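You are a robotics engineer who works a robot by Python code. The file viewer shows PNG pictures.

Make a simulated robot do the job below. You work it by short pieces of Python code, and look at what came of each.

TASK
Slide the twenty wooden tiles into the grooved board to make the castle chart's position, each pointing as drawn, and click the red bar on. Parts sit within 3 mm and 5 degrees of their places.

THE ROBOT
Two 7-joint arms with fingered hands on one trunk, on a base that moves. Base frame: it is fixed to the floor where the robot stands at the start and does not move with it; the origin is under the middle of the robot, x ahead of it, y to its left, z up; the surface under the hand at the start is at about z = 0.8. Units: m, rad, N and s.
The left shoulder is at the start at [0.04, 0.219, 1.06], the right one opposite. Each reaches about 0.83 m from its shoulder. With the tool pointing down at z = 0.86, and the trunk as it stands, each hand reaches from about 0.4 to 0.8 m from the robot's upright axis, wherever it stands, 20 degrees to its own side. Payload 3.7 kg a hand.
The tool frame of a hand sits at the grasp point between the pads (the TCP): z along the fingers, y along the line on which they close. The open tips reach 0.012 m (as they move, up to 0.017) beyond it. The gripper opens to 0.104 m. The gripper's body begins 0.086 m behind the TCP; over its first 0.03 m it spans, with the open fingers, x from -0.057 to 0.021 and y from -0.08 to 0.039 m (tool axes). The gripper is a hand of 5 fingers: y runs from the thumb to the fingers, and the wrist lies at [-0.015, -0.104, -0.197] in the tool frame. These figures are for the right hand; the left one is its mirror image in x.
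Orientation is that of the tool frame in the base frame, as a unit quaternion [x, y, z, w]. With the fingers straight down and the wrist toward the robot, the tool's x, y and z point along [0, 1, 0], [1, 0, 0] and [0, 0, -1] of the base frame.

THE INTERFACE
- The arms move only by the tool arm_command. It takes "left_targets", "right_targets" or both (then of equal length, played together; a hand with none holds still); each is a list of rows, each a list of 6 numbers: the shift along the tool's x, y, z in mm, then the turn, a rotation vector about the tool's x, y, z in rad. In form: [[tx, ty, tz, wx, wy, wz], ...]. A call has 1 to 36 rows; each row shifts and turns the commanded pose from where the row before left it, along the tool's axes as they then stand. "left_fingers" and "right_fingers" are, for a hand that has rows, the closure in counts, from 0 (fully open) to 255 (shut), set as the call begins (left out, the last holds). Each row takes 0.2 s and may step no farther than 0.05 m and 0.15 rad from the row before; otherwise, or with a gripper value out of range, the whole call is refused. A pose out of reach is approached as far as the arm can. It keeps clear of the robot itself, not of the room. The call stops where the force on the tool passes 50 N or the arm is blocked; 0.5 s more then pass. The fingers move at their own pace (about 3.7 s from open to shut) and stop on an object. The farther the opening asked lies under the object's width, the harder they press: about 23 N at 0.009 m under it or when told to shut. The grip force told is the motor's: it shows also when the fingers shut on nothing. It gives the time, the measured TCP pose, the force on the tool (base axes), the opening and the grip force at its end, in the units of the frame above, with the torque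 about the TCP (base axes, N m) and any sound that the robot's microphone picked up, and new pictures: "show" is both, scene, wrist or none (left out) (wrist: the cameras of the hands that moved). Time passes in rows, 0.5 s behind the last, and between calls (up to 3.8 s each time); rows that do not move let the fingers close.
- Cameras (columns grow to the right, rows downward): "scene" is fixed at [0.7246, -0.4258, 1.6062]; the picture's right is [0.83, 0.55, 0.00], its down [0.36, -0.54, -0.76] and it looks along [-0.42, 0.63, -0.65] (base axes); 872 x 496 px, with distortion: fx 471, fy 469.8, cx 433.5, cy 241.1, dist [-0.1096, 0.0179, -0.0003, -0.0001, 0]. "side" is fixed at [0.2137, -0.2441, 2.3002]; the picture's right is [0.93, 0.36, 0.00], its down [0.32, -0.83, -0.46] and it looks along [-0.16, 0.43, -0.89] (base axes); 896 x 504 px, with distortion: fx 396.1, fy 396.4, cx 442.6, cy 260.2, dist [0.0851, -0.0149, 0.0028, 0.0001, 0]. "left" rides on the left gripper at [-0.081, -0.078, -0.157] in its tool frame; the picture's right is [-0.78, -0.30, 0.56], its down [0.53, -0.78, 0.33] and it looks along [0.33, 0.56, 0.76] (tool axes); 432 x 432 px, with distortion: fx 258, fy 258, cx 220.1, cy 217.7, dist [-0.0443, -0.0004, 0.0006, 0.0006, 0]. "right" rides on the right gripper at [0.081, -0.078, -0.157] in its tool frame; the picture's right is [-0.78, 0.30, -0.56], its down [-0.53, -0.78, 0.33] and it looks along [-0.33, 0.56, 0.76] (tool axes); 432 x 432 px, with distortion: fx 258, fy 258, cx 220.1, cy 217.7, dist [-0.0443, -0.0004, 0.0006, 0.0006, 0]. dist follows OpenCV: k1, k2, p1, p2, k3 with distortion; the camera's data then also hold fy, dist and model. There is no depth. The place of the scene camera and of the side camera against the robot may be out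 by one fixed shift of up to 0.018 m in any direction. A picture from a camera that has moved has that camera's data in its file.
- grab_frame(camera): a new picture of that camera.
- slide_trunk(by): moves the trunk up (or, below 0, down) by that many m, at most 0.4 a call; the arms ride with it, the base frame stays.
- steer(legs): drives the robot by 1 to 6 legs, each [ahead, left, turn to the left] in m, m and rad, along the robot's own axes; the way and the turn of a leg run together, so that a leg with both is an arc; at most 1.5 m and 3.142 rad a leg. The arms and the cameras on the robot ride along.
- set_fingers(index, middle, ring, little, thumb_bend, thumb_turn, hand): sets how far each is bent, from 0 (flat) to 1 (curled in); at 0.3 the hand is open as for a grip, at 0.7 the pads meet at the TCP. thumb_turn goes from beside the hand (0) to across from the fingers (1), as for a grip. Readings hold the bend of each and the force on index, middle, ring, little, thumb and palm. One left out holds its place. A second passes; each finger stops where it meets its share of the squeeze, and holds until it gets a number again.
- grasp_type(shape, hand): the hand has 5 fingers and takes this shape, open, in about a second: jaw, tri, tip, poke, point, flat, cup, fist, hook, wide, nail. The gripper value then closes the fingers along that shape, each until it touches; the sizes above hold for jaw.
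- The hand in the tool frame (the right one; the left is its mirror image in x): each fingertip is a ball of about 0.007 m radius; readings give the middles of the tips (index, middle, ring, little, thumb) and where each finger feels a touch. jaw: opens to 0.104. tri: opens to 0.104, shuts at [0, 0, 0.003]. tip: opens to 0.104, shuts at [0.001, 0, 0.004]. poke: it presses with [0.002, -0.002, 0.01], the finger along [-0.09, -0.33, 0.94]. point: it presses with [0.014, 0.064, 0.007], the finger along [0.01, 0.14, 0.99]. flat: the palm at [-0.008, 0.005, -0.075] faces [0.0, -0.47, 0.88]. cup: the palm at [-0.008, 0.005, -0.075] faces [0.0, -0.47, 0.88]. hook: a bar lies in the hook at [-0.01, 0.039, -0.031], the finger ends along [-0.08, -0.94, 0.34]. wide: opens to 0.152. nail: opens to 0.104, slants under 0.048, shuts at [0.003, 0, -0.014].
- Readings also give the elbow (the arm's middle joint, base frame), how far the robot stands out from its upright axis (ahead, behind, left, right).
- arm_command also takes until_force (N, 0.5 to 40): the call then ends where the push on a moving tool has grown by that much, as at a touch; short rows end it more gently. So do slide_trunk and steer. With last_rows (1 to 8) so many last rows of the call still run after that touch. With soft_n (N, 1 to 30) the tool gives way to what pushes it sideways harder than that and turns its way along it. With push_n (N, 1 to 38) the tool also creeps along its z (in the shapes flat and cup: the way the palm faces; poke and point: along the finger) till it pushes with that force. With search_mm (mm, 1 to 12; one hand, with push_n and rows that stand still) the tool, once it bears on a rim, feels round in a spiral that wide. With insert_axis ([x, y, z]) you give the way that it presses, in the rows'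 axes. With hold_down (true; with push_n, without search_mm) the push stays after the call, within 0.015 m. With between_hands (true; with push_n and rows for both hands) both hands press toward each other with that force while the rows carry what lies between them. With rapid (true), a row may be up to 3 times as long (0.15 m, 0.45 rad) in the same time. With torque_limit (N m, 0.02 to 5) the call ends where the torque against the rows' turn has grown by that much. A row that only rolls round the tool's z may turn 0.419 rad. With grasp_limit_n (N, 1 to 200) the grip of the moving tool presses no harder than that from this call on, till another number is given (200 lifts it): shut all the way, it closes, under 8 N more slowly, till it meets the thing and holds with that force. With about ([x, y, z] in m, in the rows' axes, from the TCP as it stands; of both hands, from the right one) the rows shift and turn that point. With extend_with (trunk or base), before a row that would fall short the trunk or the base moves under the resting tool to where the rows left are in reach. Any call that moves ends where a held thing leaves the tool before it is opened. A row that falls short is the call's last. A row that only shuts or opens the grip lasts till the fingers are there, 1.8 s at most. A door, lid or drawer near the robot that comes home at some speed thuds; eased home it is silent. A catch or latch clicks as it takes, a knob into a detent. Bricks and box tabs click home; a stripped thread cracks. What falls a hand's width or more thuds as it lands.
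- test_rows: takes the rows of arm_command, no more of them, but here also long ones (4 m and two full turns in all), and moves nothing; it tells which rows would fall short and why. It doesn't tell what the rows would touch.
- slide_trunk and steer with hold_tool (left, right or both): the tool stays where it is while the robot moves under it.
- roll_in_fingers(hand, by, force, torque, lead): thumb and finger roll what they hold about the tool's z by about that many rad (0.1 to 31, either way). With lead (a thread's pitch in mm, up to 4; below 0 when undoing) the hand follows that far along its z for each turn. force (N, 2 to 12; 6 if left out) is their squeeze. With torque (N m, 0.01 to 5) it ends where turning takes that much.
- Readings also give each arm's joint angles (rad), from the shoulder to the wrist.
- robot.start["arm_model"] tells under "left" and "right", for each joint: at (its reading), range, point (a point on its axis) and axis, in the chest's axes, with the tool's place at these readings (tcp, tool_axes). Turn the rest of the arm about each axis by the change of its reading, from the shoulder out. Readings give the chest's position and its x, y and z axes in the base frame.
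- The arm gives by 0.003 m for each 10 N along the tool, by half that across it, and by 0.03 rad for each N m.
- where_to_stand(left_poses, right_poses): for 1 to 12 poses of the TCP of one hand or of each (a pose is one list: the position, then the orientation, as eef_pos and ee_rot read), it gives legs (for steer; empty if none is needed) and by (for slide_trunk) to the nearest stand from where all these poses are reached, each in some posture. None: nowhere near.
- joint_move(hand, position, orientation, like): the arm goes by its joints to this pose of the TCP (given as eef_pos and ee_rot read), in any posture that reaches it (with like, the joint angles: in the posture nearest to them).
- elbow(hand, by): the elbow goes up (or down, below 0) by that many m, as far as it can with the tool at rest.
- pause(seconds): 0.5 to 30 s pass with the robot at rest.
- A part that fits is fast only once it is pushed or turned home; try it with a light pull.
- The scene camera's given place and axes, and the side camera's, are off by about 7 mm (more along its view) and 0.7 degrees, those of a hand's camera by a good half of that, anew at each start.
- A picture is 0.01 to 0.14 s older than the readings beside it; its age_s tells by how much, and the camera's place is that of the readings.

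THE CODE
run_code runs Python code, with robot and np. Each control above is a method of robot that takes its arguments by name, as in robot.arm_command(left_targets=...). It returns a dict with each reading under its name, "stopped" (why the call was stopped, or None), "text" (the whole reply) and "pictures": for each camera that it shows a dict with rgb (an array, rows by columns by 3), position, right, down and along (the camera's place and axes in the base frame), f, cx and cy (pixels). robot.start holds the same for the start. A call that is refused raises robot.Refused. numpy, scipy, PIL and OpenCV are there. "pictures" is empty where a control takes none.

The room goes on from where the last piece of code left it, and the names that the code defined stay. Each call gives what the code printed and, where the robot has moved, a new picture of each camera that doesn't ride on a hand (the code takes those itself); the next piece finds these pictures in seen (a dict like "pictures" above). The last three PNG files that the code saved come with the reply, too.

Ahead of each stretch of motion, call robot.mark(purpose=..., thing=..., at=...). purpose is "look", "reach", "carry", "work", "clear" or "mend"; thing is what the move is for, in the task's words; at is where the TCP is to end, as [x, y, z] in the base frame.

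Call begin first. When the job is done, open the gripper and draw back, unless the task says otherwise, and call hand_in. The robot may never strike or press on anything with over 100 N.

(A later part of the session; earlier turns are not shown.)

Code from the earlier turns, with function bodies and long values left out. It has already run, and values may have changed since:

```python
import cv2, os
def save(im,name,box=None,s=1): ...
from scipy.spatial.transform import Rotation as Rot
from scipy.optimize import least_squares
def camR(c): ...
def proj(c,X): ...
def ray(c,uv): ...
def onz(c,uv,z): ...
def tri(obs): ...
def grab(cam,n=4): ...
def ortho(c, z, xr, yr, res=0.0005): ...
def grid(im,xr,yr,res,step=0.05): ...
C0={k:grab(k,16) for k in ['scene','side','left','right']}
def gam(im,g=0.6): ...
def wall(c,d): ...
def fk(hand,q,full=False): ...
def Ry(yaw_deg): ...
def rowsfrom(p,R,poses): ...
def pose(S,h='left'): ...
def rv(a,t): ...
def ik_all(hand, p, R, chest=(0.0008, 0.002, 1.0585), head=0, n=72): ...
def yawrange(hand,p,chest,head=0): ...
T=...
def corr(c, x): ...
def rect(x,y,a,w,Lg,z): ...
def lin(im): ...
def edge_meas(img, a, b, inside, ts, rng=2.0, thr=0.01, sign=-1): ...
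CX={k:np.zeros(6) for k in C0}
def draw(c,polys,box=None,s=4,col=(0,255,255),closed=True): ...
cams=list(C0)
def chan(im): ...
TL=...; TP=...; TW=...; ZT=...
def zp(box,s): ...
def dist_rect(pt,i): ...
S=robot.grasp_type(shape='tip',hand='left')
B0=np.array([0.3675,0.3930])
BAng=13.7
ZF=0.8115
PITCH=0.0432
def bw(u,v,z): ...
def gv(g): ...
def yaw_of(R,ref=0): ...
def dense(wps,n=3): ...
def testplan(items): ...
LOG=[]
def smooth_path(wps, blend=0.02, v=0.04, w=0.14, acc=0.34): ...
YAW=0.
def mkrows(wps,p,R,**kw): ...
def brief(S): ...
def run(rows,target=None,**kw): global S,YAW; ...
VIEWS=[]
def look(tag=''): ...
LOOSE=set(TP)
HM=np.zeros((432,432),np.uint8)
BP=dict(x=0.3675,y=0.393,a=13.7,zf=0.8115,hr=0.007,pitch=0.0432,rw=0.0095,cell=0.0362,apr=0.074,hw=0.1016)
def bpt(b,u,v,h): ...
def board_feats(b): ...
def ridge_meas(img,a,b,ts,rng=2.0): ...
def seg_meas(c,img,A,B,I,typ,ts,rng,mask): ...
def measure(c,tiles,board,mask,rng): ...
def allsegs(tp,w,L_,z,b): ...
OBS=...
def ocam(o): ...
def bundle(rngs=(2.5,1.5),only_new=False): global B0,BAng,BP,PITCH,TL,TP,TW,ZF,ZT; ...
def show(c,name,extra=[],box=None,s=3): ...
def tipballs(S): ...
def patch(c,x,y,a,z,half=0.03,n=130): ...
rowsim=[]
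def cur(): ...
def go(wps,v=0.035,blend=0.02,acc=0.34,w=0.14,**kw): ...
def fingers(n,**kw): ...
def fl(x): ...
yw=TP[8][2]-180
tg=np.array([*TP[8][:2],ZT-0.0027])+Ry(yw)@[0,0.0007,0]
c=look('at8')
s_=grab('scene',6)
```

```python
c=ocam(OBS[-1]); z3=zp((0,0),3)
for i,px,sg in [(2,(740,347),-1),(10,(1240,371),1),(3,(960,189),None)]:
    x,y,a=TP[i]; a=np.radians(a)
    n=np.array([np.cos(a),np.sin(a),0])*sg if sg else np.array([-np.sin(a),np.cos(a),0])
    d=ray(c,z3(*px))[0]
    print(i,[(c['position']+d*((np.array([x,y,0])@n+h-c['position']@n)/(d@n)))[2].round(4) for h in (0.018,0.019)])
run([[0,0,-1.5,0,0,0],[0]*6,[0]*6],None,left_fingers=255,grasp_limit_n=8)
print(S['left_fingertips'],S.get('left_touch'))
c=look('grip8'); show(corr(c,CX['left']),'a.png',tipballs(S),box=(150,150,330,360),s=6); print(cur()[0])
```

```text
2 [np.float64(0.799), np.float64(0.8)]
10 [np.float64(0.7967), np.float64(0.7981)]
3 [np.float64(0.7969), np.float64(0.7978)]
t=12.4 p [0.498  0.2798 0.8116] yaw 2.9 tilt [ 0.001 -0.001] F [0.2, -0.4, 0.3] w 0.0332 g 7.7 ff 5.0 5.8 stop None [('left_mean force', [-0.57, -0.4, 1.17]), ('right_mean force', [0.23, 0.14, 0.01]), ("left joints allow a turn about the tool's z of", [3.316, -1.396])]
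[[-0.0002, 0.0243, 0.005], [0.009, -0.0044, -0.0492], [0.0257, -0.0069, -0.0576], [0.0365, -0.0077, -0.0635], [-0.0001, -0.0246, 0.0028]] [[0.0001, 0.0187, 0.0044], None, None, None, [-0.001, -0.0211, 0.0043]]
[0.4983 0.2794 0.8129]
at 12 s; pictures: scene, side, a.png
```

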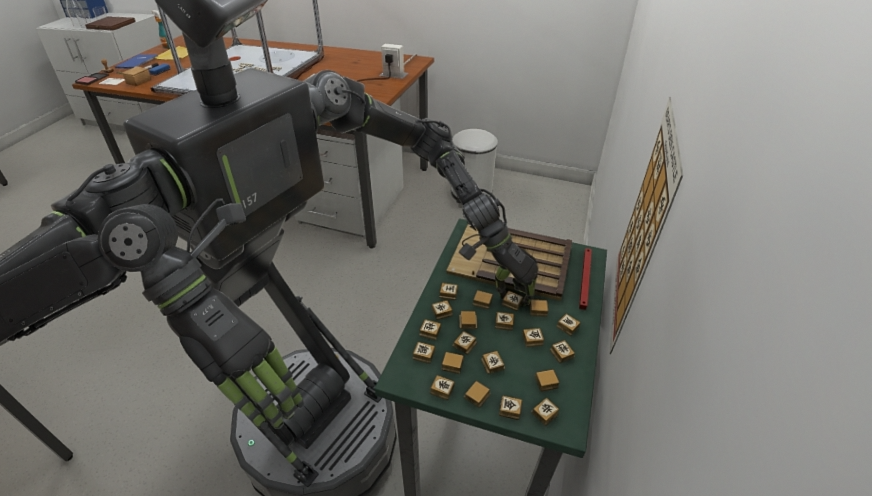

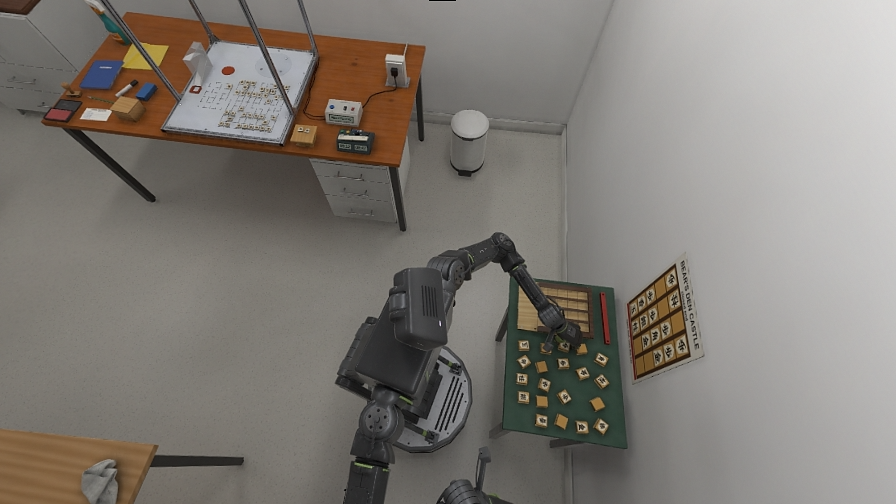

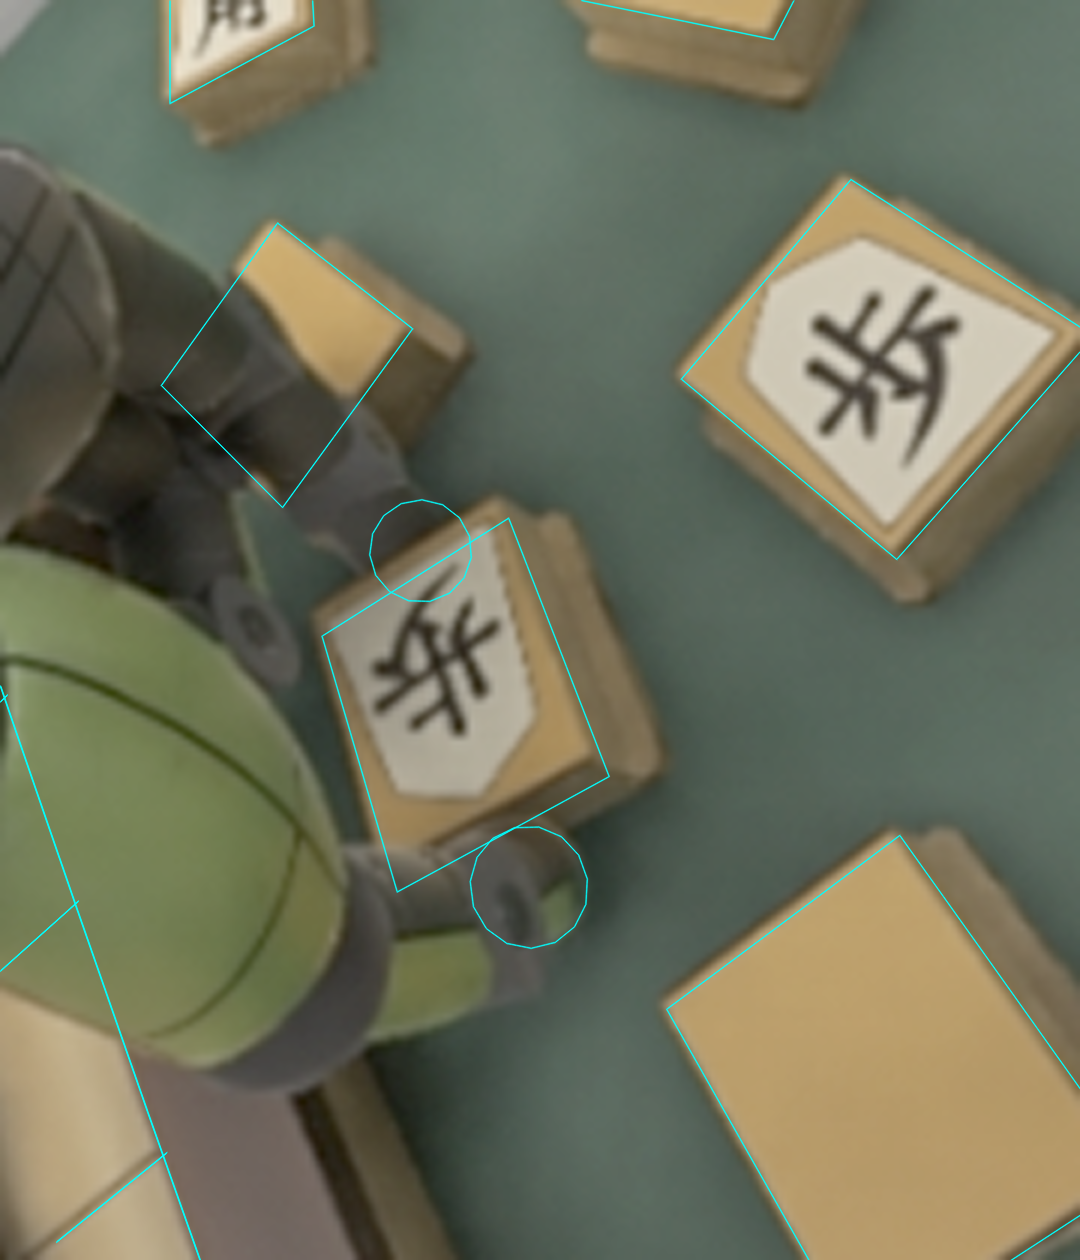

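```python
# nominal camera-in-tool rotation from all views so far
Ms=[pose(v['S'])[1].T@camR(v).T for v in VIEWS]+[pose(robot.start)[1].T@camR(C0['left']).T]
RCT=Rot.from_matrix(Ms).mean().as_matrix(); PCT=np.array([-0.081,-0.078,-0.157]); print(RCT.T)
def tcp_of(c,d):
    cc=corr(c,d); R=camR(cc).T@RCT.T; return cc['position']-R@PCT,R
def boxmask(c,boxes,base=HM):
    m=base.copy()
    for Pq in boxes:
        uv=proj(c,Pq)
        if uv.min()>-900: cv2.fillConvexPoly(m,cv2.convexHull(uv.astype(np.int32)),1)
    return m
HELD0=np.array([0,0,-0.001,0,0,0.])  # tile top centre in tool frame, rotvec
def held_pts(h,w=None,L_=None,dz=0):
    w=w or TW; L_=L_ or TL
    return np.array([[w/2,L_/2,dz],[w/2,-L_/2,dz],[-w/2,-L_/2,dz],[-w/2,L_/2,dz]])@Rot.from_rotvec(h[3:]).as_matrix().T+h[:3]
INB={0:[],1:[],2:[],3:[]}  # u of tile centres in each groove
def occl(c,held):
    p,R=tcp_of(c,np.zeros(6)); bx=[]
    if held: bx.append(np.vstack([held_pts(HELD0,0.038,0.044,-0.002),held_pts(HELD0,0.046,0.046,0.018)])@R.T+p)
    for g in INB:
        for u in INB[g]:
            q=bw(u,gv(g),0); bx.append(np.vstack([rect(q[0],q[1],BAng,0.038,0.05,ZF+0.018),rect(q[0],q[1],BAng,0.038,0.05,ZF)]))
    return bx
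def locate(c,held=False,skip=()):
    d=np.zeros(6); mask=boxmask(corr(c,CX['left']),occl(c,held)); tiles=[i for i in c['loose'] if i not in skip]
    A,B=allsegs([TP[i] for i in range(1,21)],TW,TL,ZT,BP)
    for rng in (4,2.5,1.5):
        m=measure(corr(c,CX['left']+d),tiles,True,mask,rng); i=m[:,0].astype(int); X=A[i]*(1-m[:,1:2])+B[i]*m[:,1:2]
        def f(d):
            r_=((proj(corr(c,CX['left']+d),X)-m[:,2:4])*m[:,4:6]).sum(1); k=rng/4
            return np.r_[np.sign(r_)*np.sqrt(np.log1p((r_/k)**2))*k/0.6,d[:3]/0.0012,d[3:]/0.002]
        s=least_squares(f,d,x_scale=1e-3); d=s.x
    c['o']=dict(k='left',c=c,tiles=tiles,board=True,mask=mask,d=d); c['tcp']=tcp_of(c,d)
    print(' loc',c['tag'],len(m),'rms %.2f'%(np.std(s.fun[:-6])*0.6),'d',np.round(d*1000,1),'tcp',c['tcp'][0],'yaw %.2f'%yaw_of(c['tcp'][1],YAW),'tilt',c['tcp'][1][:2,2].round(3))
    return c['tcp']
def toolcam(c):
    t=dict(c); t['position']=PCT; t['right'],t['down'],t['along']=RCT.T; return corr(t,CX['left'])
HMH=HM.copy(); HMH[225:252,205:235]=0
def fit_held(c,h0=HELD0,sig=(0.003,0.003,0.001,0.03,0.03,0.1),w=None,L_=None):
    t=toolcam(c); img=chan(c['rgb']); h=h0.copy()
    for rng in (4,3,2,1.5):
        Pq=held_pts(h,w,L_); m=np.array([[e,tt,*px,*n] for e in range(4) for tt,px,n in seg_meas(t,img,Pq[e],Pq[(e+1)%4],Pq.mean(0),2,np.linspace(.08,.92,16),rng,HMH)]); e=m[:,0].astype(int)
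        def f(h):
            Pq=held_pts(h,w,L_); r_=((proj(t,Pq[e]*(1-m[:,1:2])+Pq[(e+1)%4]*m[:,1:2])-m[:,2:4])*m[:,4:6]).sum(1); k=rng/4
            return np.r_[np.sign(r_)*np.sqrt(np.log1p((r_/k)**2))*k/0.6,(h-h0)/sig]
        s=least_squares(f,h,x_scale='jac'); h=s.x
    print(' held',np.bincount(e),'rms %.2f'%(np.std(s.fun[:-6])*0.6),np.round(h[:3]*1000,1),np.degrees(h[3:]).round(1)); c['h']=h; return h
def cmdpose():
    p,R=pose(robot.start)
    for _,rows,_s in LOG:
        for r_ in rows: p=p+R@np.array(r_[:3])/1000; R=R@Rot.from_rotvec(r_[3:]).as_matrix()
    return p,R
for v in VIEWS: locate(v,held=v['tag']=='grip8',skip=(8,) if v['tag']=='grip8' else ())
print(cmdpose()[0])
hg=fit_held(VIEWS[-1]); ZG=VIEWS[-1]['tcp'][0][2]
def cur():
    if VIEWS and VIEWS[-1]['S'] is S and 'tcp' in VIEWS[-1]: return VIEWS[-1]['tcp']
    return pose(S)
LOOSE.discard(8)
p,R=cur(); q=bw(-0.033,gv(0),ZG+0.012+0.008)
robot.mark(purpose='carry',thing='wooden tile (pawn)',at=fl(bw(-0.033,gv(0),ZG+0.012)))
go([[p[0],p[1],0.865,yaw_of(R)],[q[0],q[1],0.865,BAng],[*q,BAng]],blend=0.025,v=0.035)
c=look('apron8'); locate(c,True); h=fit_held(c); print(cmdpose()[0],q)
p,R=cur(); show(ocam(c['o']),'a.png',[held_pts(h)@R.T+p])
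```

```text
[[-0.7768 -0.2952  0.5563]
 [ 0.5334 -0.778   0.332 ]
 [ 0.3348  0.5546  0.7618]]
 loc hover8 380 rms 0.15 d [ 0.2 -0.6 -0.9 -0.4  0.1  0.7] tcp [0.4963 0.2745 0.8635] yaw 2.93 tilt [0.001 0.007]
 loc at8 278 rms 0.16 d [-0.6  0.2  0.8  1.7 -0.5 -0.3] tcp [0.498  0.2781 0.8132] yaw 2.93 tilt [ 0.002 -0.002]
 loc grip8 268 rms 0.17 d [ 0.8  0.6  0.3 -0.2  0.1  1.2] tcp [0.4982 0.2789 0.8134] yaw 2.95 tilt [ 0.002 -0.001]
[0.4977 0.2804 0.8099]
 held [ 0 11 16 15] rms 0.11 [-0.3  1.1 -1. ] [ 0.2 -0.2  1.1]
t=15.8 p [0.3193 0.4502 0.8328] yaw 14.0 tilt [-0.005 -0.006] F [0.3, 0.1, -0.8] w 0.032 g 7.5 ff 7.4 7.5 stop None [("left joints allow a turn about the tool's z of", [2.269, -2.269])]
 loc apron8 155 rms 0.12 d [-0.7 -2.2 -0.8 -1.1 -0.7  0.7] tcp [0.3222 0.4491 0.8329] yaw 13.77 tilt [-0.003 -0.005]
 held [ 0 11 12 15] rms 0.20 [ 0.1  1.4 -0.8] [0.7 0.6 0.6]
[0.3209 0.4498 0.8291] [0.3219 0.4487 0.8334]
at 16 s; pictures: scene, side, a.png
```

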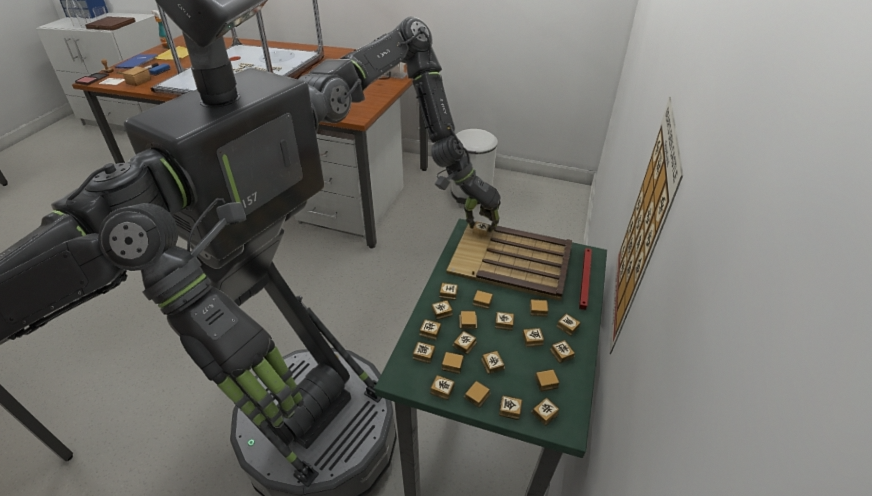

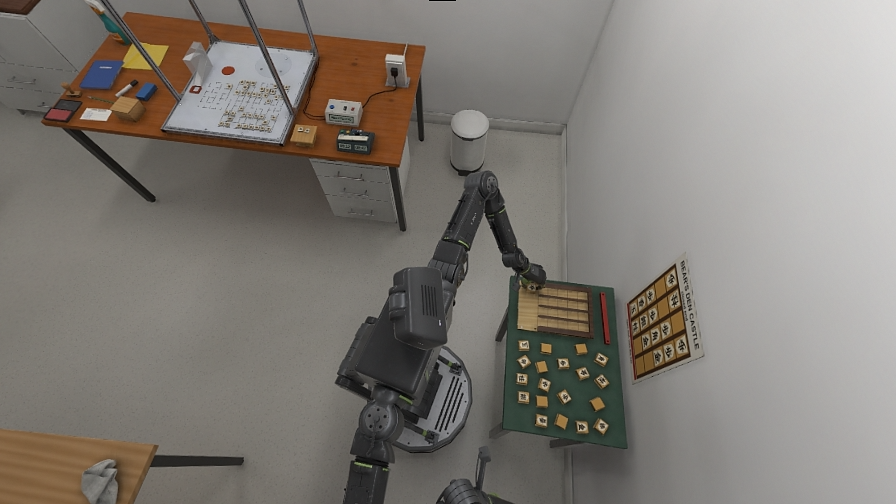

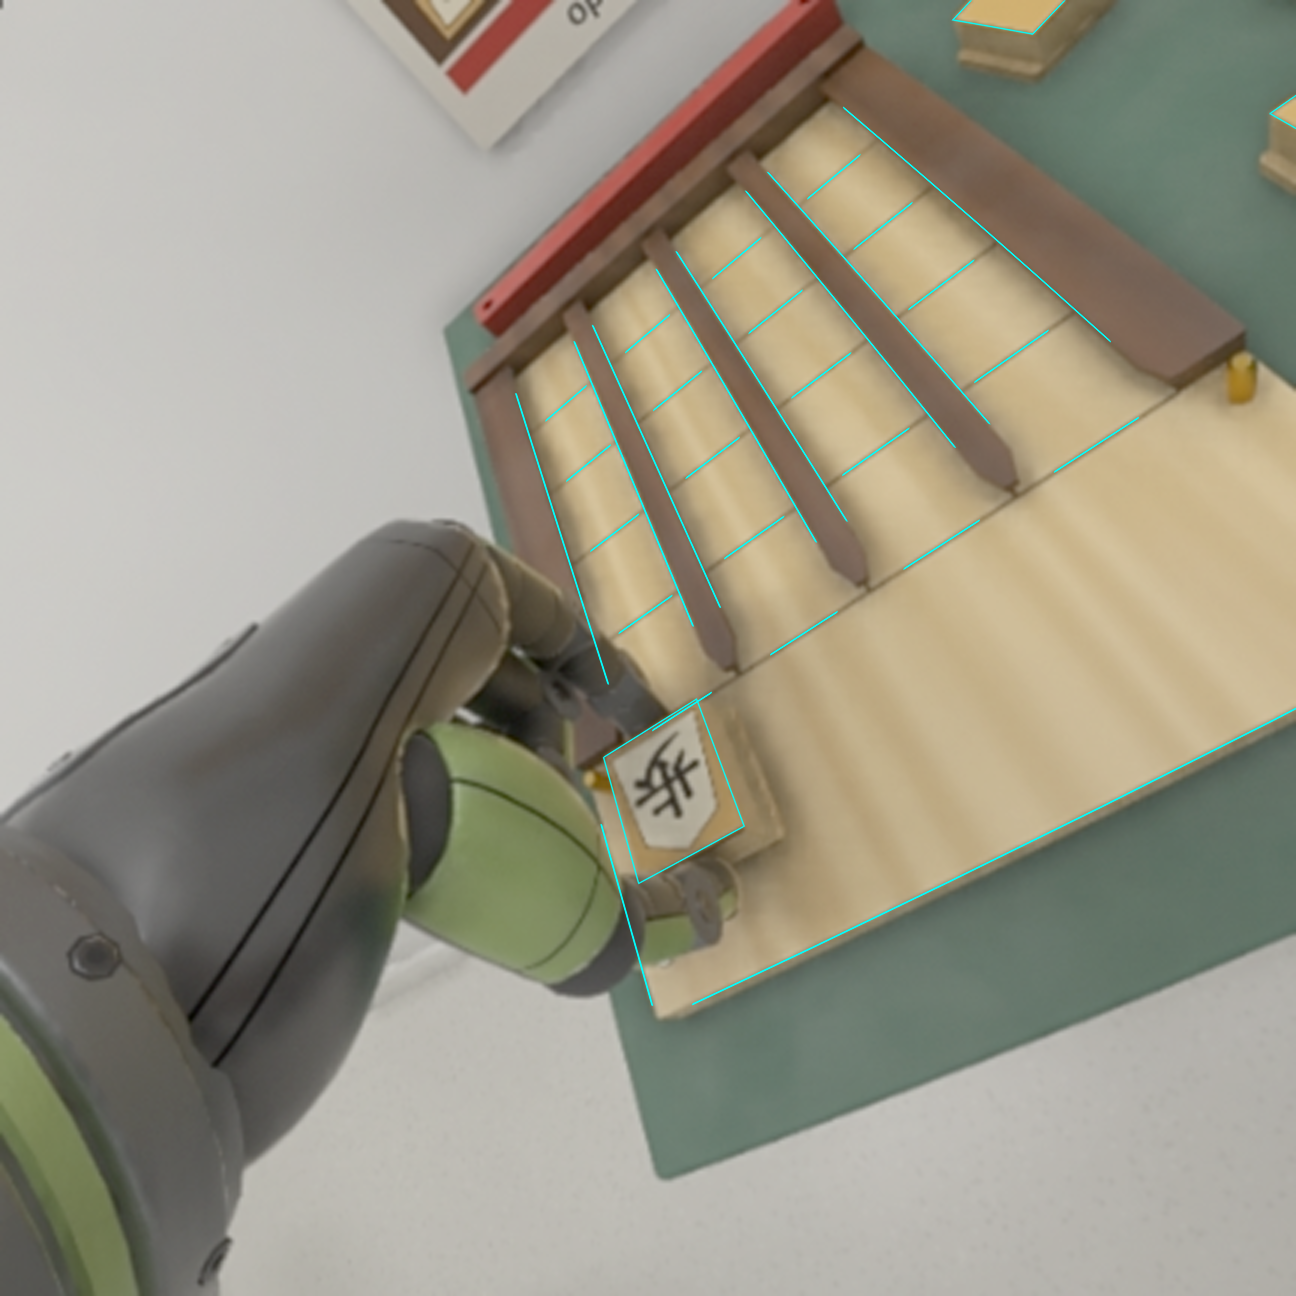

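```python
import inspect
def bundle(rngs=(1.5,)):
    global TW,TL,ZT,TP,BP,B0,BAng,ZF,PITCH
    from scipy.sparse import lil_matrix
    bk=list(BP)
    for rng in rngs:
        for o in OBS: o['m']=measure(ocam(o),o['tiles'],o['board'],o['mask'],rng)
        def fo(o,A,B,cx,d):
            c=corr(o['c'],cx+d); m=o['m']; i=m[:,0].astype(int); X=A[i]*(1-m[:,1:2])+B[i]*m[:,1:2]
            r_=((proj(c,X)-m[:,2:4])*m[:,4:6]).sum(1); o['rms']=float(np.sqrt(np.mean(r_**2)))
            return np.r_[np.sign(r_)*np.sqrt(np.log1p((r_/0.4)**2))*0.4/0.6,d[:3]/0.0009,d[3:]/0.0013]
        def segs(x): return allsegs(x[27:87].reshape(20,3),*x[24:27],dict(zip(bk,x[87:97])))
        def cxo(x,o): j=cams.index(o['k']); return x[6*j:6*j+6]
        sgs=np.concatenate([np.repeat((0.012,0.008) if k in('scene','side') else (0.0025,0.004),3) for k in cams])
        def parts(x):
            A,B=segs(x); return [x[:24]/sgs]+[fo(o,A,B,cxo(x,o),x[97+6*n:103+6*n]) for n,o in enumerate(OBS)]
        f=lambda x:np.concatenate(parts(x))
        def jac(x):
            P_=parts(x); f0=np.concatenate(P_); off=np.cumsum([len(p_) for p_ in P_]); J=np.zeros((len(f0),len(x))); A,B=segs(x)
            for k in range(97):
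                y=x.copy(); y[k]+=1e-7; J[:,k]=(f(y)-f0)/1e-7
            for n,o in enumerate(OBS):
                for k in range(6):
                    d=x[97+6*n:103+6*n].copy(); d[k]+=1e-7; J[off[n]:off[n+1],97+6*n+k]=(fo(o,A,B,cxo(x,o),d)-P_[n+1])/1e-7
            return J
        x0=np.r_[np.concatenate([CX[k] for k in cams]),TW,TL,ZT,np.concatenate([TP[i] for i in range(1,21)]),[BP[k] for k in bk],np.concatenate([o['d'] for o in OBS])]
        s=least_squares(f,x0,jac,x_scale='jac',max_nfev=12); x=s.x
        for j,k in enumerate(cams): CX[k]=x[6*j:6*j+6]
        TW,TL,ZT=x[24:27]; TP={i+1:x[27:87].reshape(20,3)[i].copy() for i in range(20)}; BP=dict(zip(bk,x[87:97]))
        for n,o in enumerate(OBS): o['d']=x[97+6*n:103+6*n]
    B0=np.array([BP['x'],BP['y']]); BAng=BP['a']; ZF=BP['zf']; PITCH=BP['pitch']
    sig=np.sqrt(np.diag(np.linalg.pinv(s.jac.T@s.jac)))
    print('tile',TW,TL,ZT,'left',CX['left'],'+-',sig[12:18]); print({k:round(float(v),4) for k,v in BP.items()}); print([(len(o['m']),round(o['rms'],2)) for o in OBS])
OBS.append(c['o']); bundle()
locate(c,True); h=fit_held(c)
def to_b(X):
    a=np.radians(BAng); d=np.array(X)[:2]-B0; return np.array([d@[np.cos(a),np.sin(a)],d@[-np.sin(a),np.cos(a)],X[2]-ZF])
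def tile_in_board(c,g):
    p,R=c['tcp']; h=c['h']; b=to_b(p+R@h[:3]); Rt=R@Rot.from_rotvec(h[3:]).as_matrix()
    print(' tile u %.1f dv %.1f top %.1f dyaw %.1f'%(b[0]*1e3,(b[1]-gv(g))*1e3,b[2]*1e3,(yaw_of(Rt)-BAng+90)%180-90),'tilt',np.degrees(Rt[:2,2]).round(1)); return b
def tcp_for(u,g,z,h,flip):
    yw=BAng-180*flip+np.degrees(h[5]); q=bw(u,gv(g),z)-Ry(yw)@[h[0],h[1],0]; return [*q,yw]
tile_in_board(c,0)
go([tcp_for(-0.031,0,0.8225,h,0)],v=0.002,acc=1,until_force=2)
c=look('down8'); locate(c,True); h=fit_held(c); tile_in_board(c,0); print(S.get('left_touch'))
p,R=cur(); show(ocam(c['o']),'a.png',[held_pts(h)@R.T+p],box=(150,150,330,360),s=6)
```

```text
tile 0.031402369038857514 0.03624041599469611 0.8130200013651185 left [-0.0004  0.     -0.0032  0.0012 -0.0025 -0.0026] +- [0.0017 0.0017 0.0018 0.0015 0.0013 0.0018]
{'x': 0.3687, 'y': 0.3944, 'a': 13.7542, 'zf': 0.8087, 'hr': 0.0079, 'pitch': 0.0429, 'rw': 0.0098, 'cell': 0.0383, 'apr': 0.0751, 'hw': 0.102}
[(825, 0.2), (539, 0.29), (629, 0.17), (628, 0.18), (509, 0.22), (525, 0.27), (380, 0.21), (278, 0.24), (155, 0.11)]
 loc apron8 155 rms 0.09 d [-0.6 -1.1 -0.4 -0.6 -0.4  0.3] tcp [0.3215 0.4495 0.8322] yaw 13.77 tilt [-0.003 -0.006]
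 held [ 0 11 12 14] rms 0.21 [-0.2  1.2 -0.7] [1.  0.6 0.3]
 tile u -31.6 dv 0.2 top 24.3 dyaw -0.3 tilt [-1.3  0.1]
t=17.6 p [0.3185 0.4495 0.8238] yaw 13.9 tilt [ 0.003 -0.002] F [-0.4, -0.2, 0.0] w 0.0315 g 8.1 ff 7.6 7.6 stop stopped in row 6 (left hand): the force on the tool changed by as much as was asked; the commanded pose now lies on the row's line, as far along as the tool got [("left joints allow a turn about the tool's z of", [1.396, -2.269]), ('stopped in row 6 (left hand)', "the force on the tool changed by as much as was asked; the commanded pose now lies on the row's line, as far along as the tool got")]
 loc down8 144 rms 0.09 d [ 0.4  0.3  0.3 -0.8 -0.2 -0.5] tcp [0.3205 0.4474 0.8246] yaw 13.72 tilt [ 0.002 -0.002]
 held [ 0 10 12 14] rms 0.16 [ 0.1  1.  -0.8] [ 1.   0.2 -0.1]
 tile u -33.3 dv -1.3 top 16.7 dyaw 0.1 tilt [-0.9 -0.2]
[[0.0, 0.0197, 0.004], None, None, None, [-0.0008, -0.019, 0.003]]
at 18 s; pictures: scene, side, a.png
```

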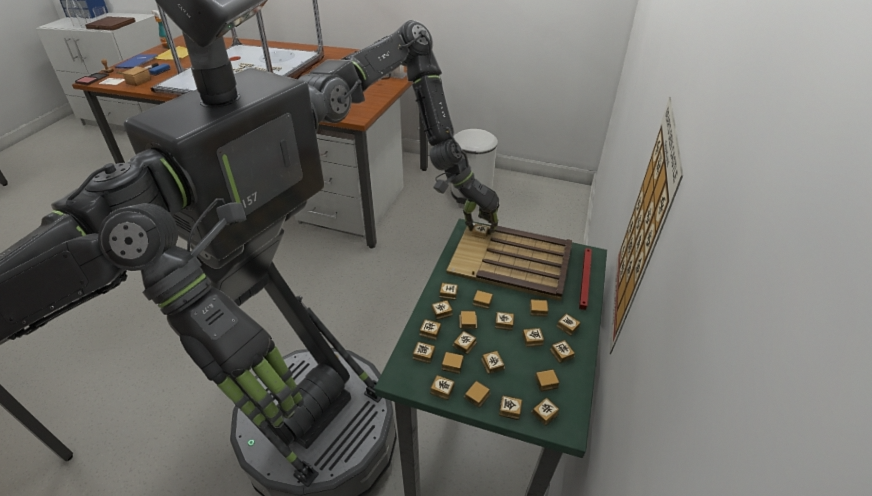

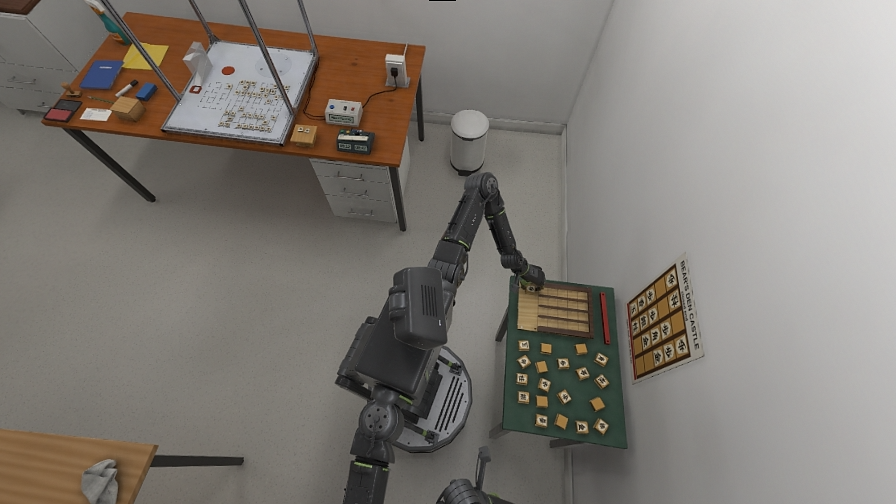

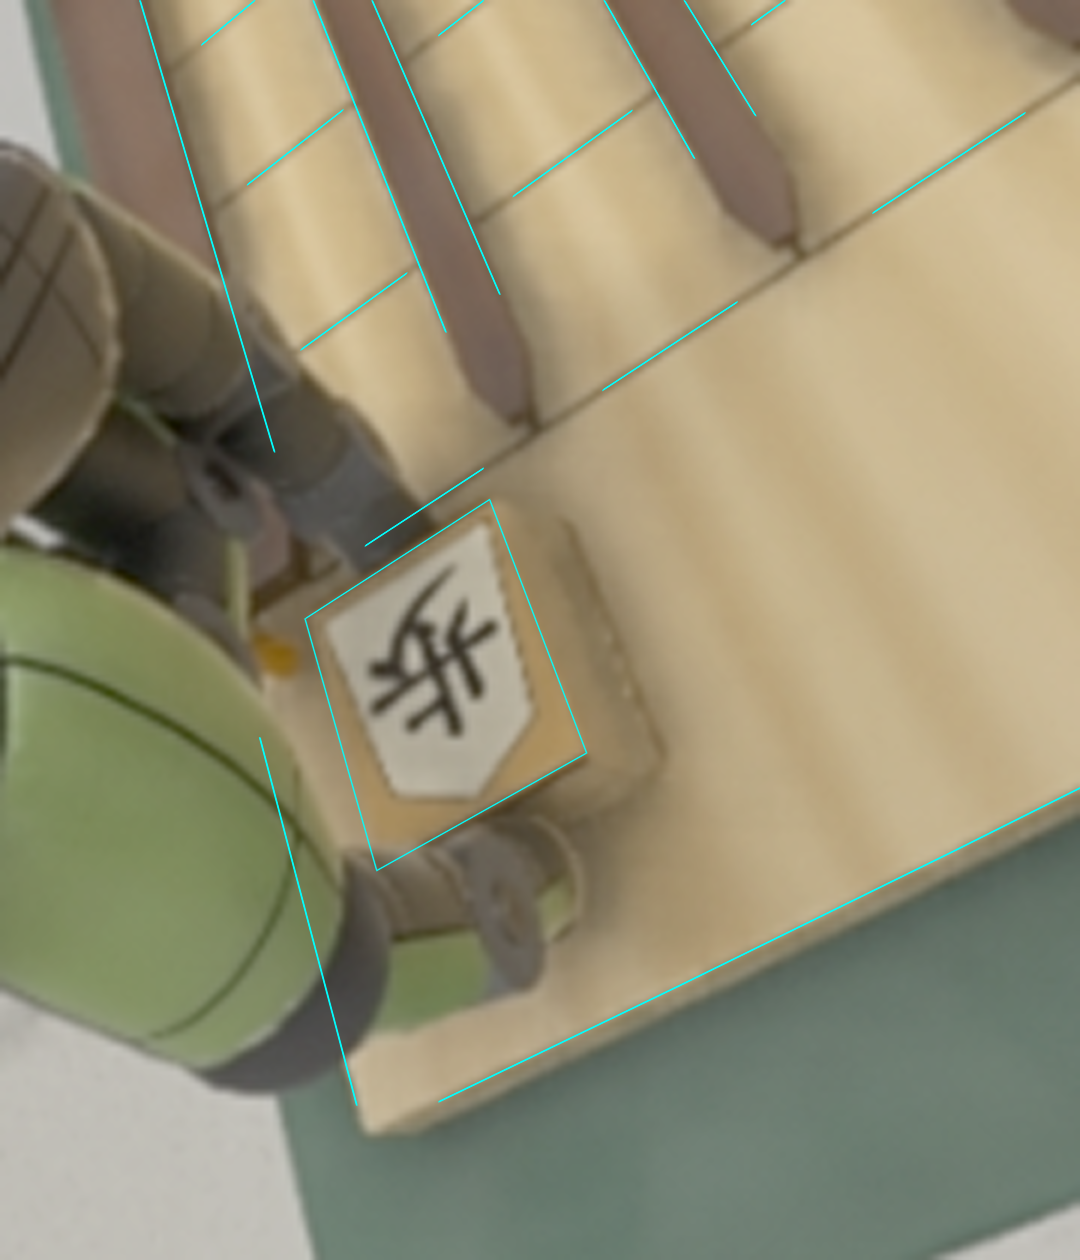

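```python
p,R=cur(); zs=p[2]-0.0008
robot.mark(purpose='work',thing='wooden tile (pawn)',at=fl(tcp_for(0.036,0,zs,h,0)))
go([tcp_for(-0.022,0,zs,h,0),tcp_for(0.036,0,zs,h,0)],v=0.005,blend=0.004,acc=1,until_force=6)
c=look('in8'); locate(c,True); h=fit_held(c); tile_in_board(c,0); print(S.get('left_touch'))
p,R=cur(); show(ocam(c['o']),'a.png',[held_pts(h)@R.T+p],box=(150,150,330,360),s=6)
```

```text
t=21.0 p [0.3869 0.4667 0.8244] yaw 14.0 tilt [-0.     0.003] F [0.0, -0.3, 3.0] w 0.0327 g 8.3 ff 10.1 8.0 stop None [("left joints allow a turn about the tool's z of", [0.175, -2.443])]
 loc in8 156 rms 0.13 d [ 0.3 -0.4  0.2 -1.3  1.3 -0.1] tcp [0.3889 0.4657 0.8247] yaw 13.77 tilt [-0.002  0.003]
 held [ 0 10 16 15] rms 0.12 [ 0.2  0.7 -0.8] [1.  0.3 1.5]
 tile u 37.2 dv 0.4 top 16.8 dyaw -1.5 tilt [-1.2  0.2]
[[0.0001, 0.0203, 0.0056], None, None, None, [0.0008, -0.0195, 0.0031]]
at 21 s; pictures: scene, side, a.png
```

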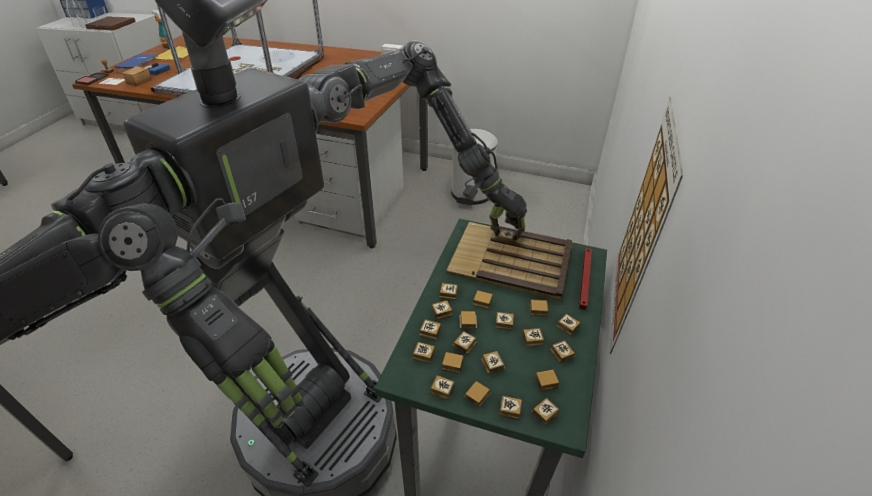

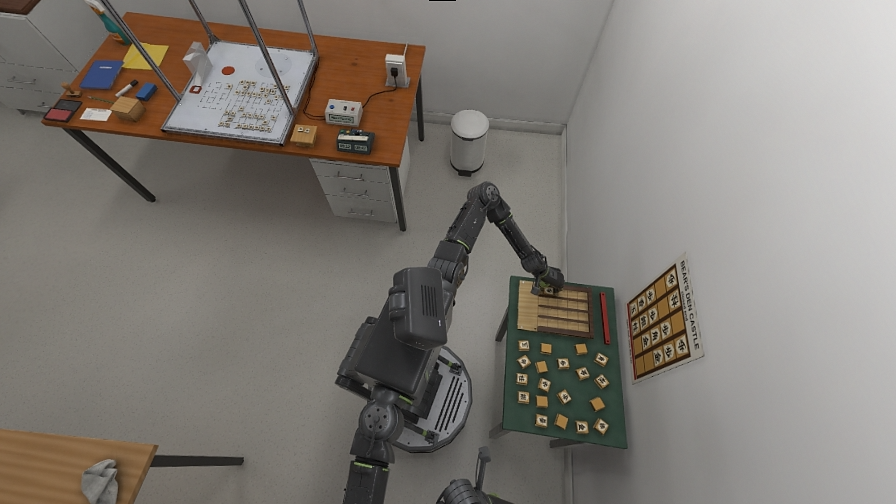

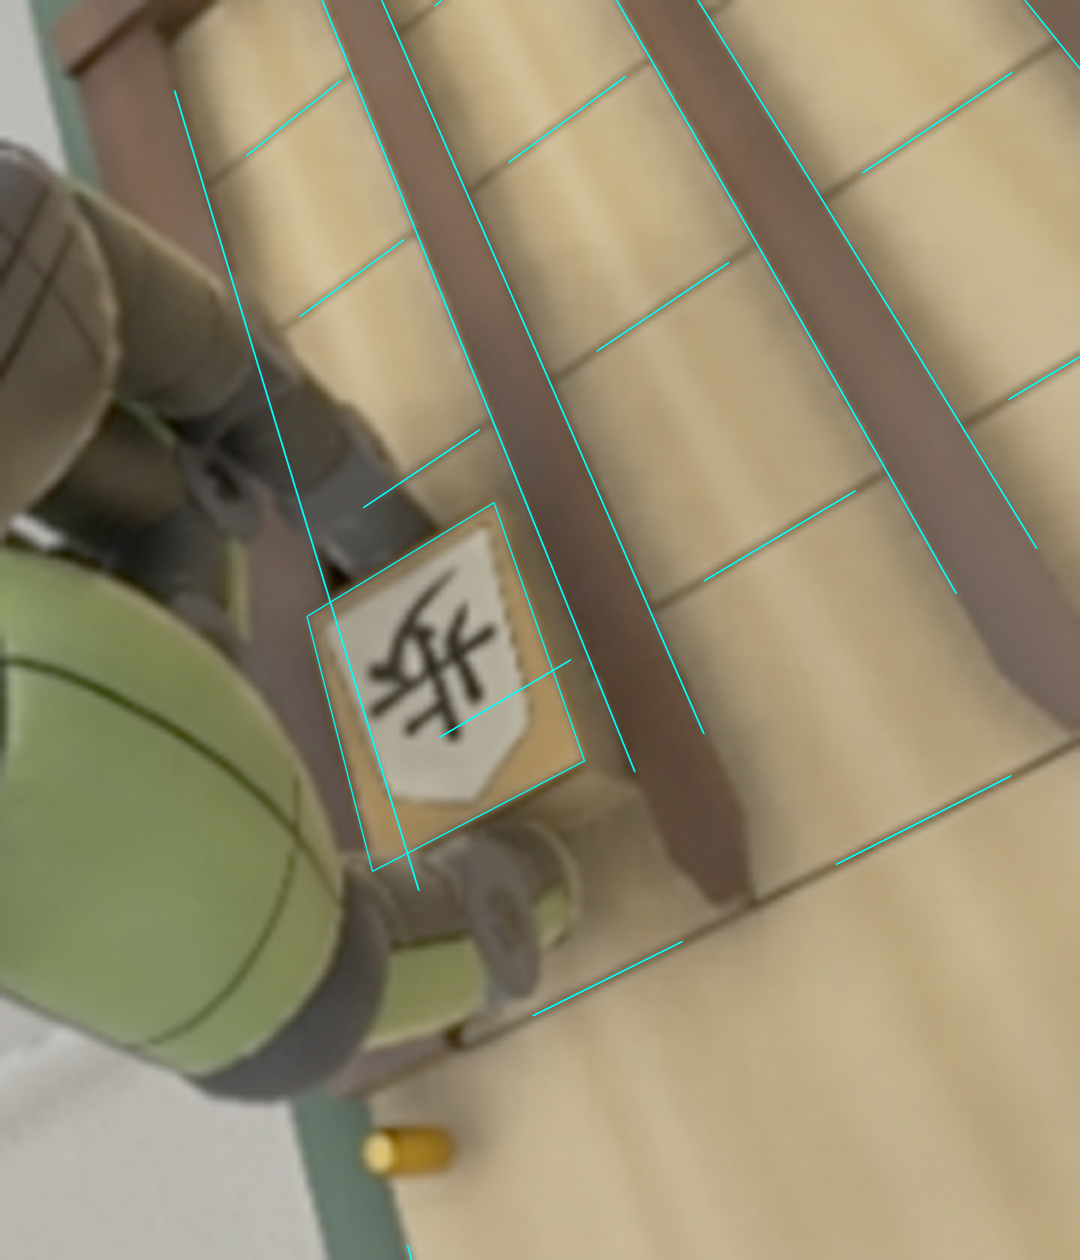

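```python
OPEN=142
NAME={'fu':'pawn','kei':'knight','kaku':'bishop','kin':'gold','gin':'silver','kyo':'lance','gyoku':'king','blank':'blank'}
def nm(i): return 'wooden tile (%s)'%NAME[T[i][0]]
def release(i,g,u,n=OPEN):
    robot.mark(purpose='clear',thing=nm(i),at=fl(cur()[0])); tc=cur()
    fingers(n); 
    prev=[]; lim=u+0.038+0.019
    for x in INB[g][::-1]:
        x=max(x,lim); prev.append(x); lim=x+0.038
    INB[g]=prev[::-1]+[u]
    c=look('rel%d'%i); locate(c,True); return c
def pick_pose(i,hint):
    yw=(TP[i][2]-hint+45)%90-45+hint; return np.array([*TP[i][:2],ZT+0.0002])+Ry(yw)@[0,0.0003,0],yw
def approach(i,hint,zh=0.836,zt=0.86):
    q,yw=pick_pose(i,hint); p,R=cur(); y0=yaw_of(R,YAW)
    robot.mark(purpose='reach',thing=nm(i),at=fl(q))
    go([[p[0],p[1],zt+0.005,y0],[q[0],q[1],zt,yw],[q[0],q[1],zh,yw]],blend=0.022,left_fingers=OPEN)
    c=look('hover%d'%i); p,R=locate(c); print(' err',np.round((p-[q[0],q[1],zh])*1000,1)); return c
def grasp(i,hint):
    q,yw=pick_pose(i,hint)
    go([[q[0],q[1],0.827,yw],[*q,yw]],v=0.012,blend=0.006,acc=0.6)
    assert max(S['left_finger forces'])<3.5,'touch'
    run([[0]*6,[0]*6],None,left_fingers=255,grasp_limit_n=8); LOOSE.discard(i)
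    c=look('grip%d'%i); p,R=locate(c,True); print(' err',np.round((p-q)*1000,1))
    h0=HELD0.copy(); h0[2]=p[2]-ZT; h=fit_held(c,h0,sig=(0.003,0.003,0.0005,0.03,0.03,0.1)); print(' touch',S.get('left_touch'))
    assert 0.026<S['left_width']<0.038 and S['left_grasp_force']>4
    return c
def showv(c,name,**kw):
    p,R=c['tcp']; show(ocam(c['o']),name,[held_pts(c['h'])@R.T+p] if 'h' in c else [],**kw)
release(8,0,0.037)
c=approach(13,18); showv(c,'a.png')
```

```text
t=22.3 p [0.3895 0.4687 0.8237] yaw 14.0 tilt [-0.002  0.004] F [0.7, -0.7, 3.2] w 0.0494 g 7.7 ff 1.4 2.0 stop None [('left_mean force', [-0.46, -0.04, 3.28]), ('right_mean force', [-0.03, 0.06, 0.04]), ("left joints allow a turn about the tool's z of", [0.175, -2.443])]
 loc rel8 153 rms 0.14 d [ 0.4 -0.2  0.2 -2.   1.2  0.3] tcp [0.3897 0.4663 0.824 ] yaw 13.78 tilt [-0.002  0.005]
t=23.5 p [0.3969 0.423  0.8648] yaw 14.4 tilt [-0.002  0.007] F [0.2, -0.4, -0.3] w 0.0461 g 0.1 ff 0.0 0.0 stop stopped in row 4 (left hand): the held thing left the tool; the commanded pose is now the measured one [("left joints allow a turn about the tool's z of", [0.349, -2.094]), ('stopped in row 4 (left hand)', 'the held thing left the tool; the commanded pose is now the measured one')]
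 loc hover13 203 rms 0.13 d [ 0.2 -1.3 -0.4 -0.9 -0.   1.5] tcp [0.3979 0.4214 0.8646] yaw 14.37 tilt [-0.004  0.005]
 err [-72.6 362.8  28.6]
at 24 s; pictures: scene, side, a.png
```

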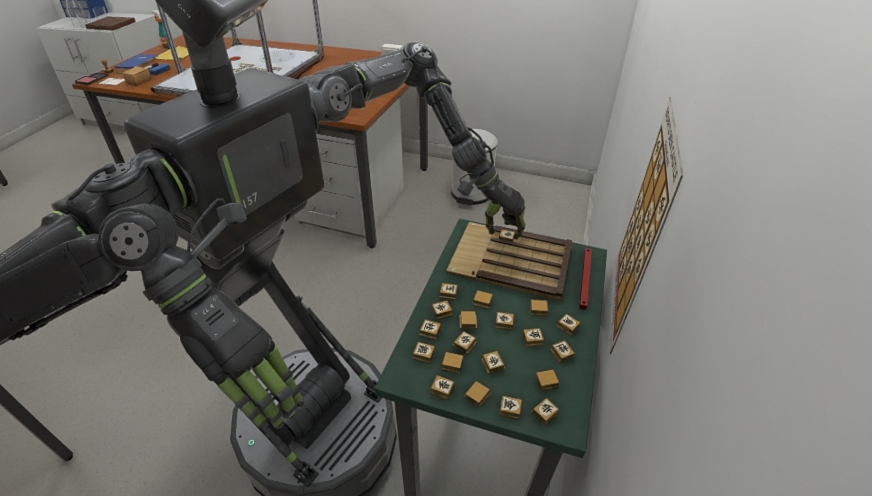

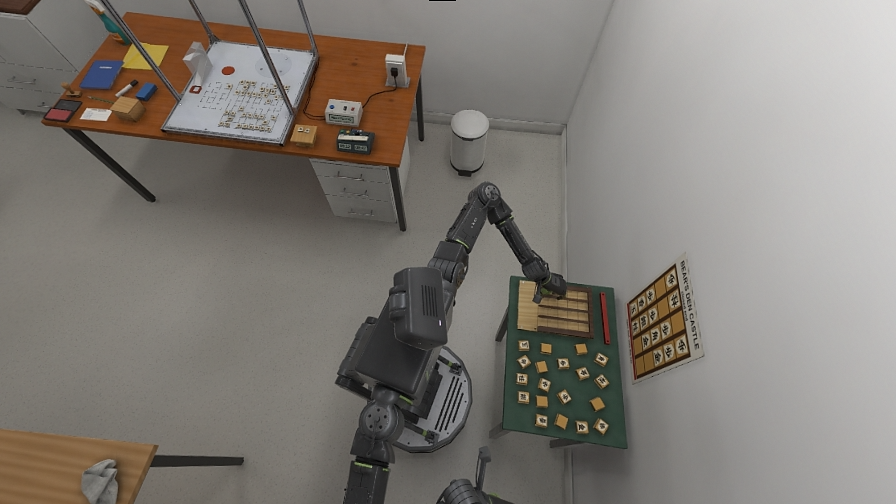

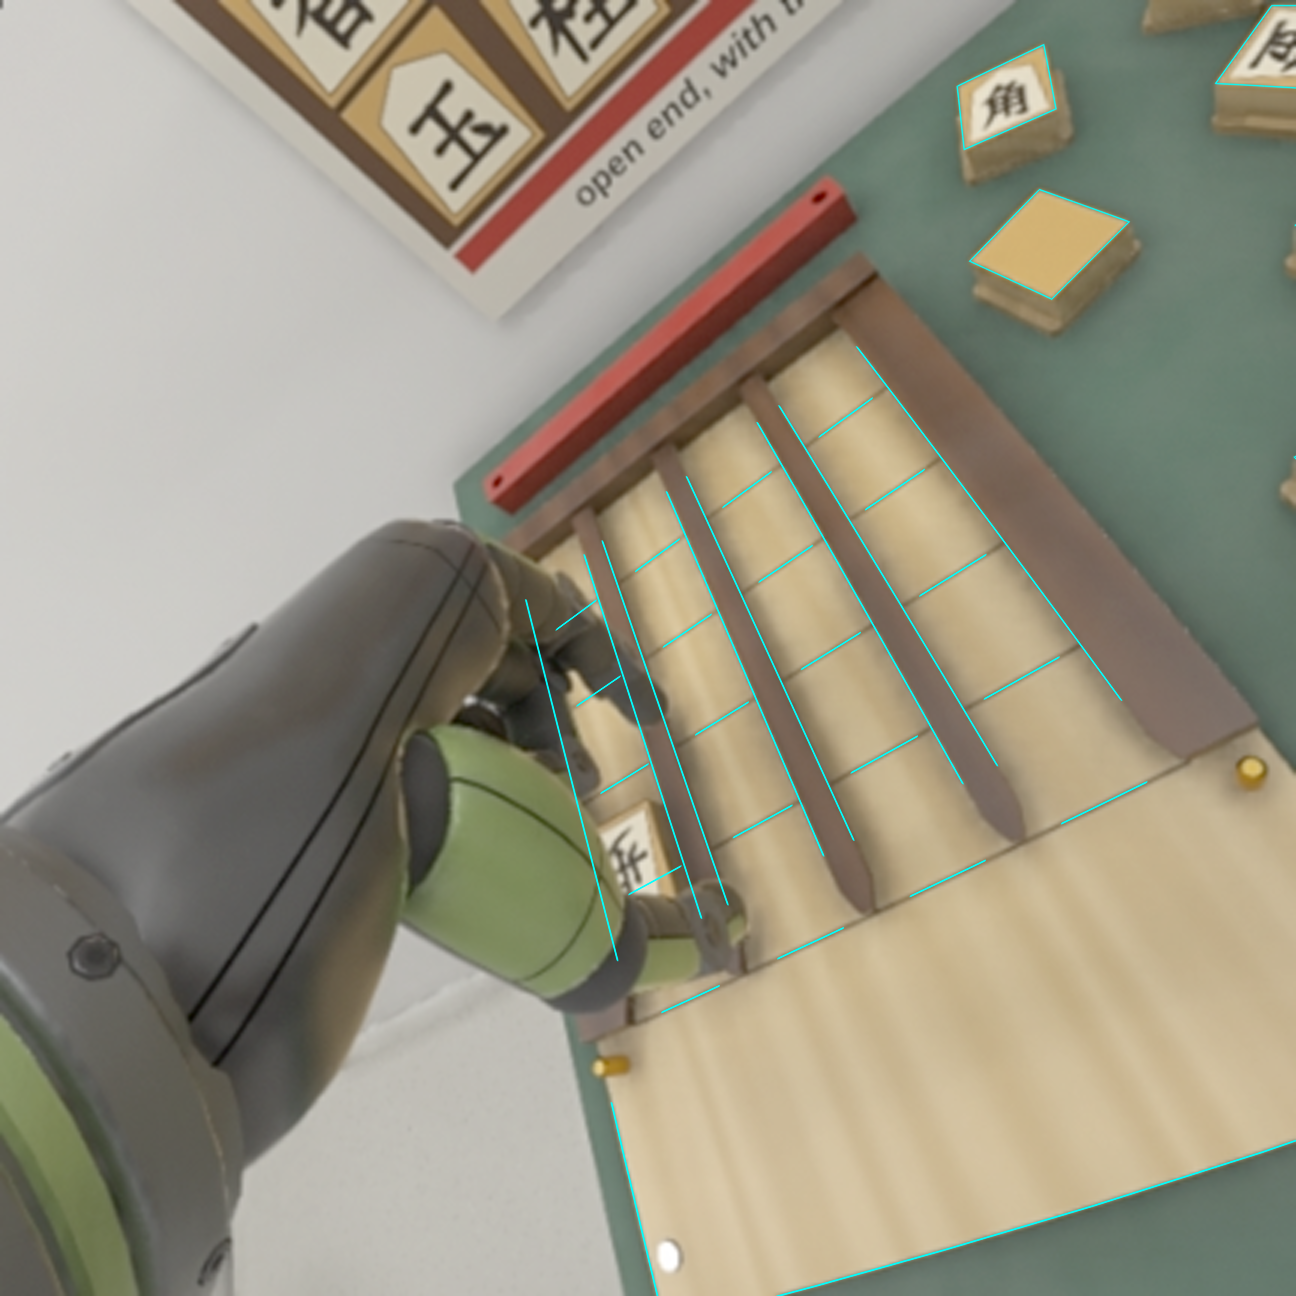

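```python
OBS.append(VIEWS[-1]['o'])
def release(i,g,u,n=OPEN):
    robot.mark(purpose='clear',thing=nm(i),at=fl(cur()[0]+[0,0,0.003]))
    run([[0,0,-0.7,0,0,0],[0,0,-0.7,0,0,0],[0,0,-2,0,0,0]],None,left_fingers=n)
    prev=[]; lim=u+0.038+0.019
    for x in INB[g][::-1]:
        x=max(x,lim); prev.append(x); lim=x+0.038
    INB[g]=prev[::-1]+[u]
    c=look('rel%d'%i); locate(c,True); return c
q,yw=pick_pose(13,18)
robot.mark(purpose='reach',thing=nm(13),at=fl(q))
go([[q[0],q[1],0.86,yw],[q[0],q[1],0.836,yw]],blend=0.022)
c=look('hover13'); p,R=locate(c); print(p-q); showv(c,'a.png')
```

```text
t=27.3 p [0.4694 0.06   0.837 ] yaw 18.4 tilt [-0.001 -0.004] F [0.0, 0.4, -0.1] w 0.0466 g 0.1 ff 0.1 0.0 stop None [("left joints allow a turn about the tool's z of", [4.189, -0.524])]
 loc hover13 359 rms 0.18 d [ 1.5 -0.6 -0.5 -1.4 -0.8  0.9] tcp [0.4708 0.0582 0.8367] yaw 18.22 tilt [-0.001 -0.003]
[ 0.0003 -0.0004  0.0235]
at 27 s; pictures: scene, side, a.png
```

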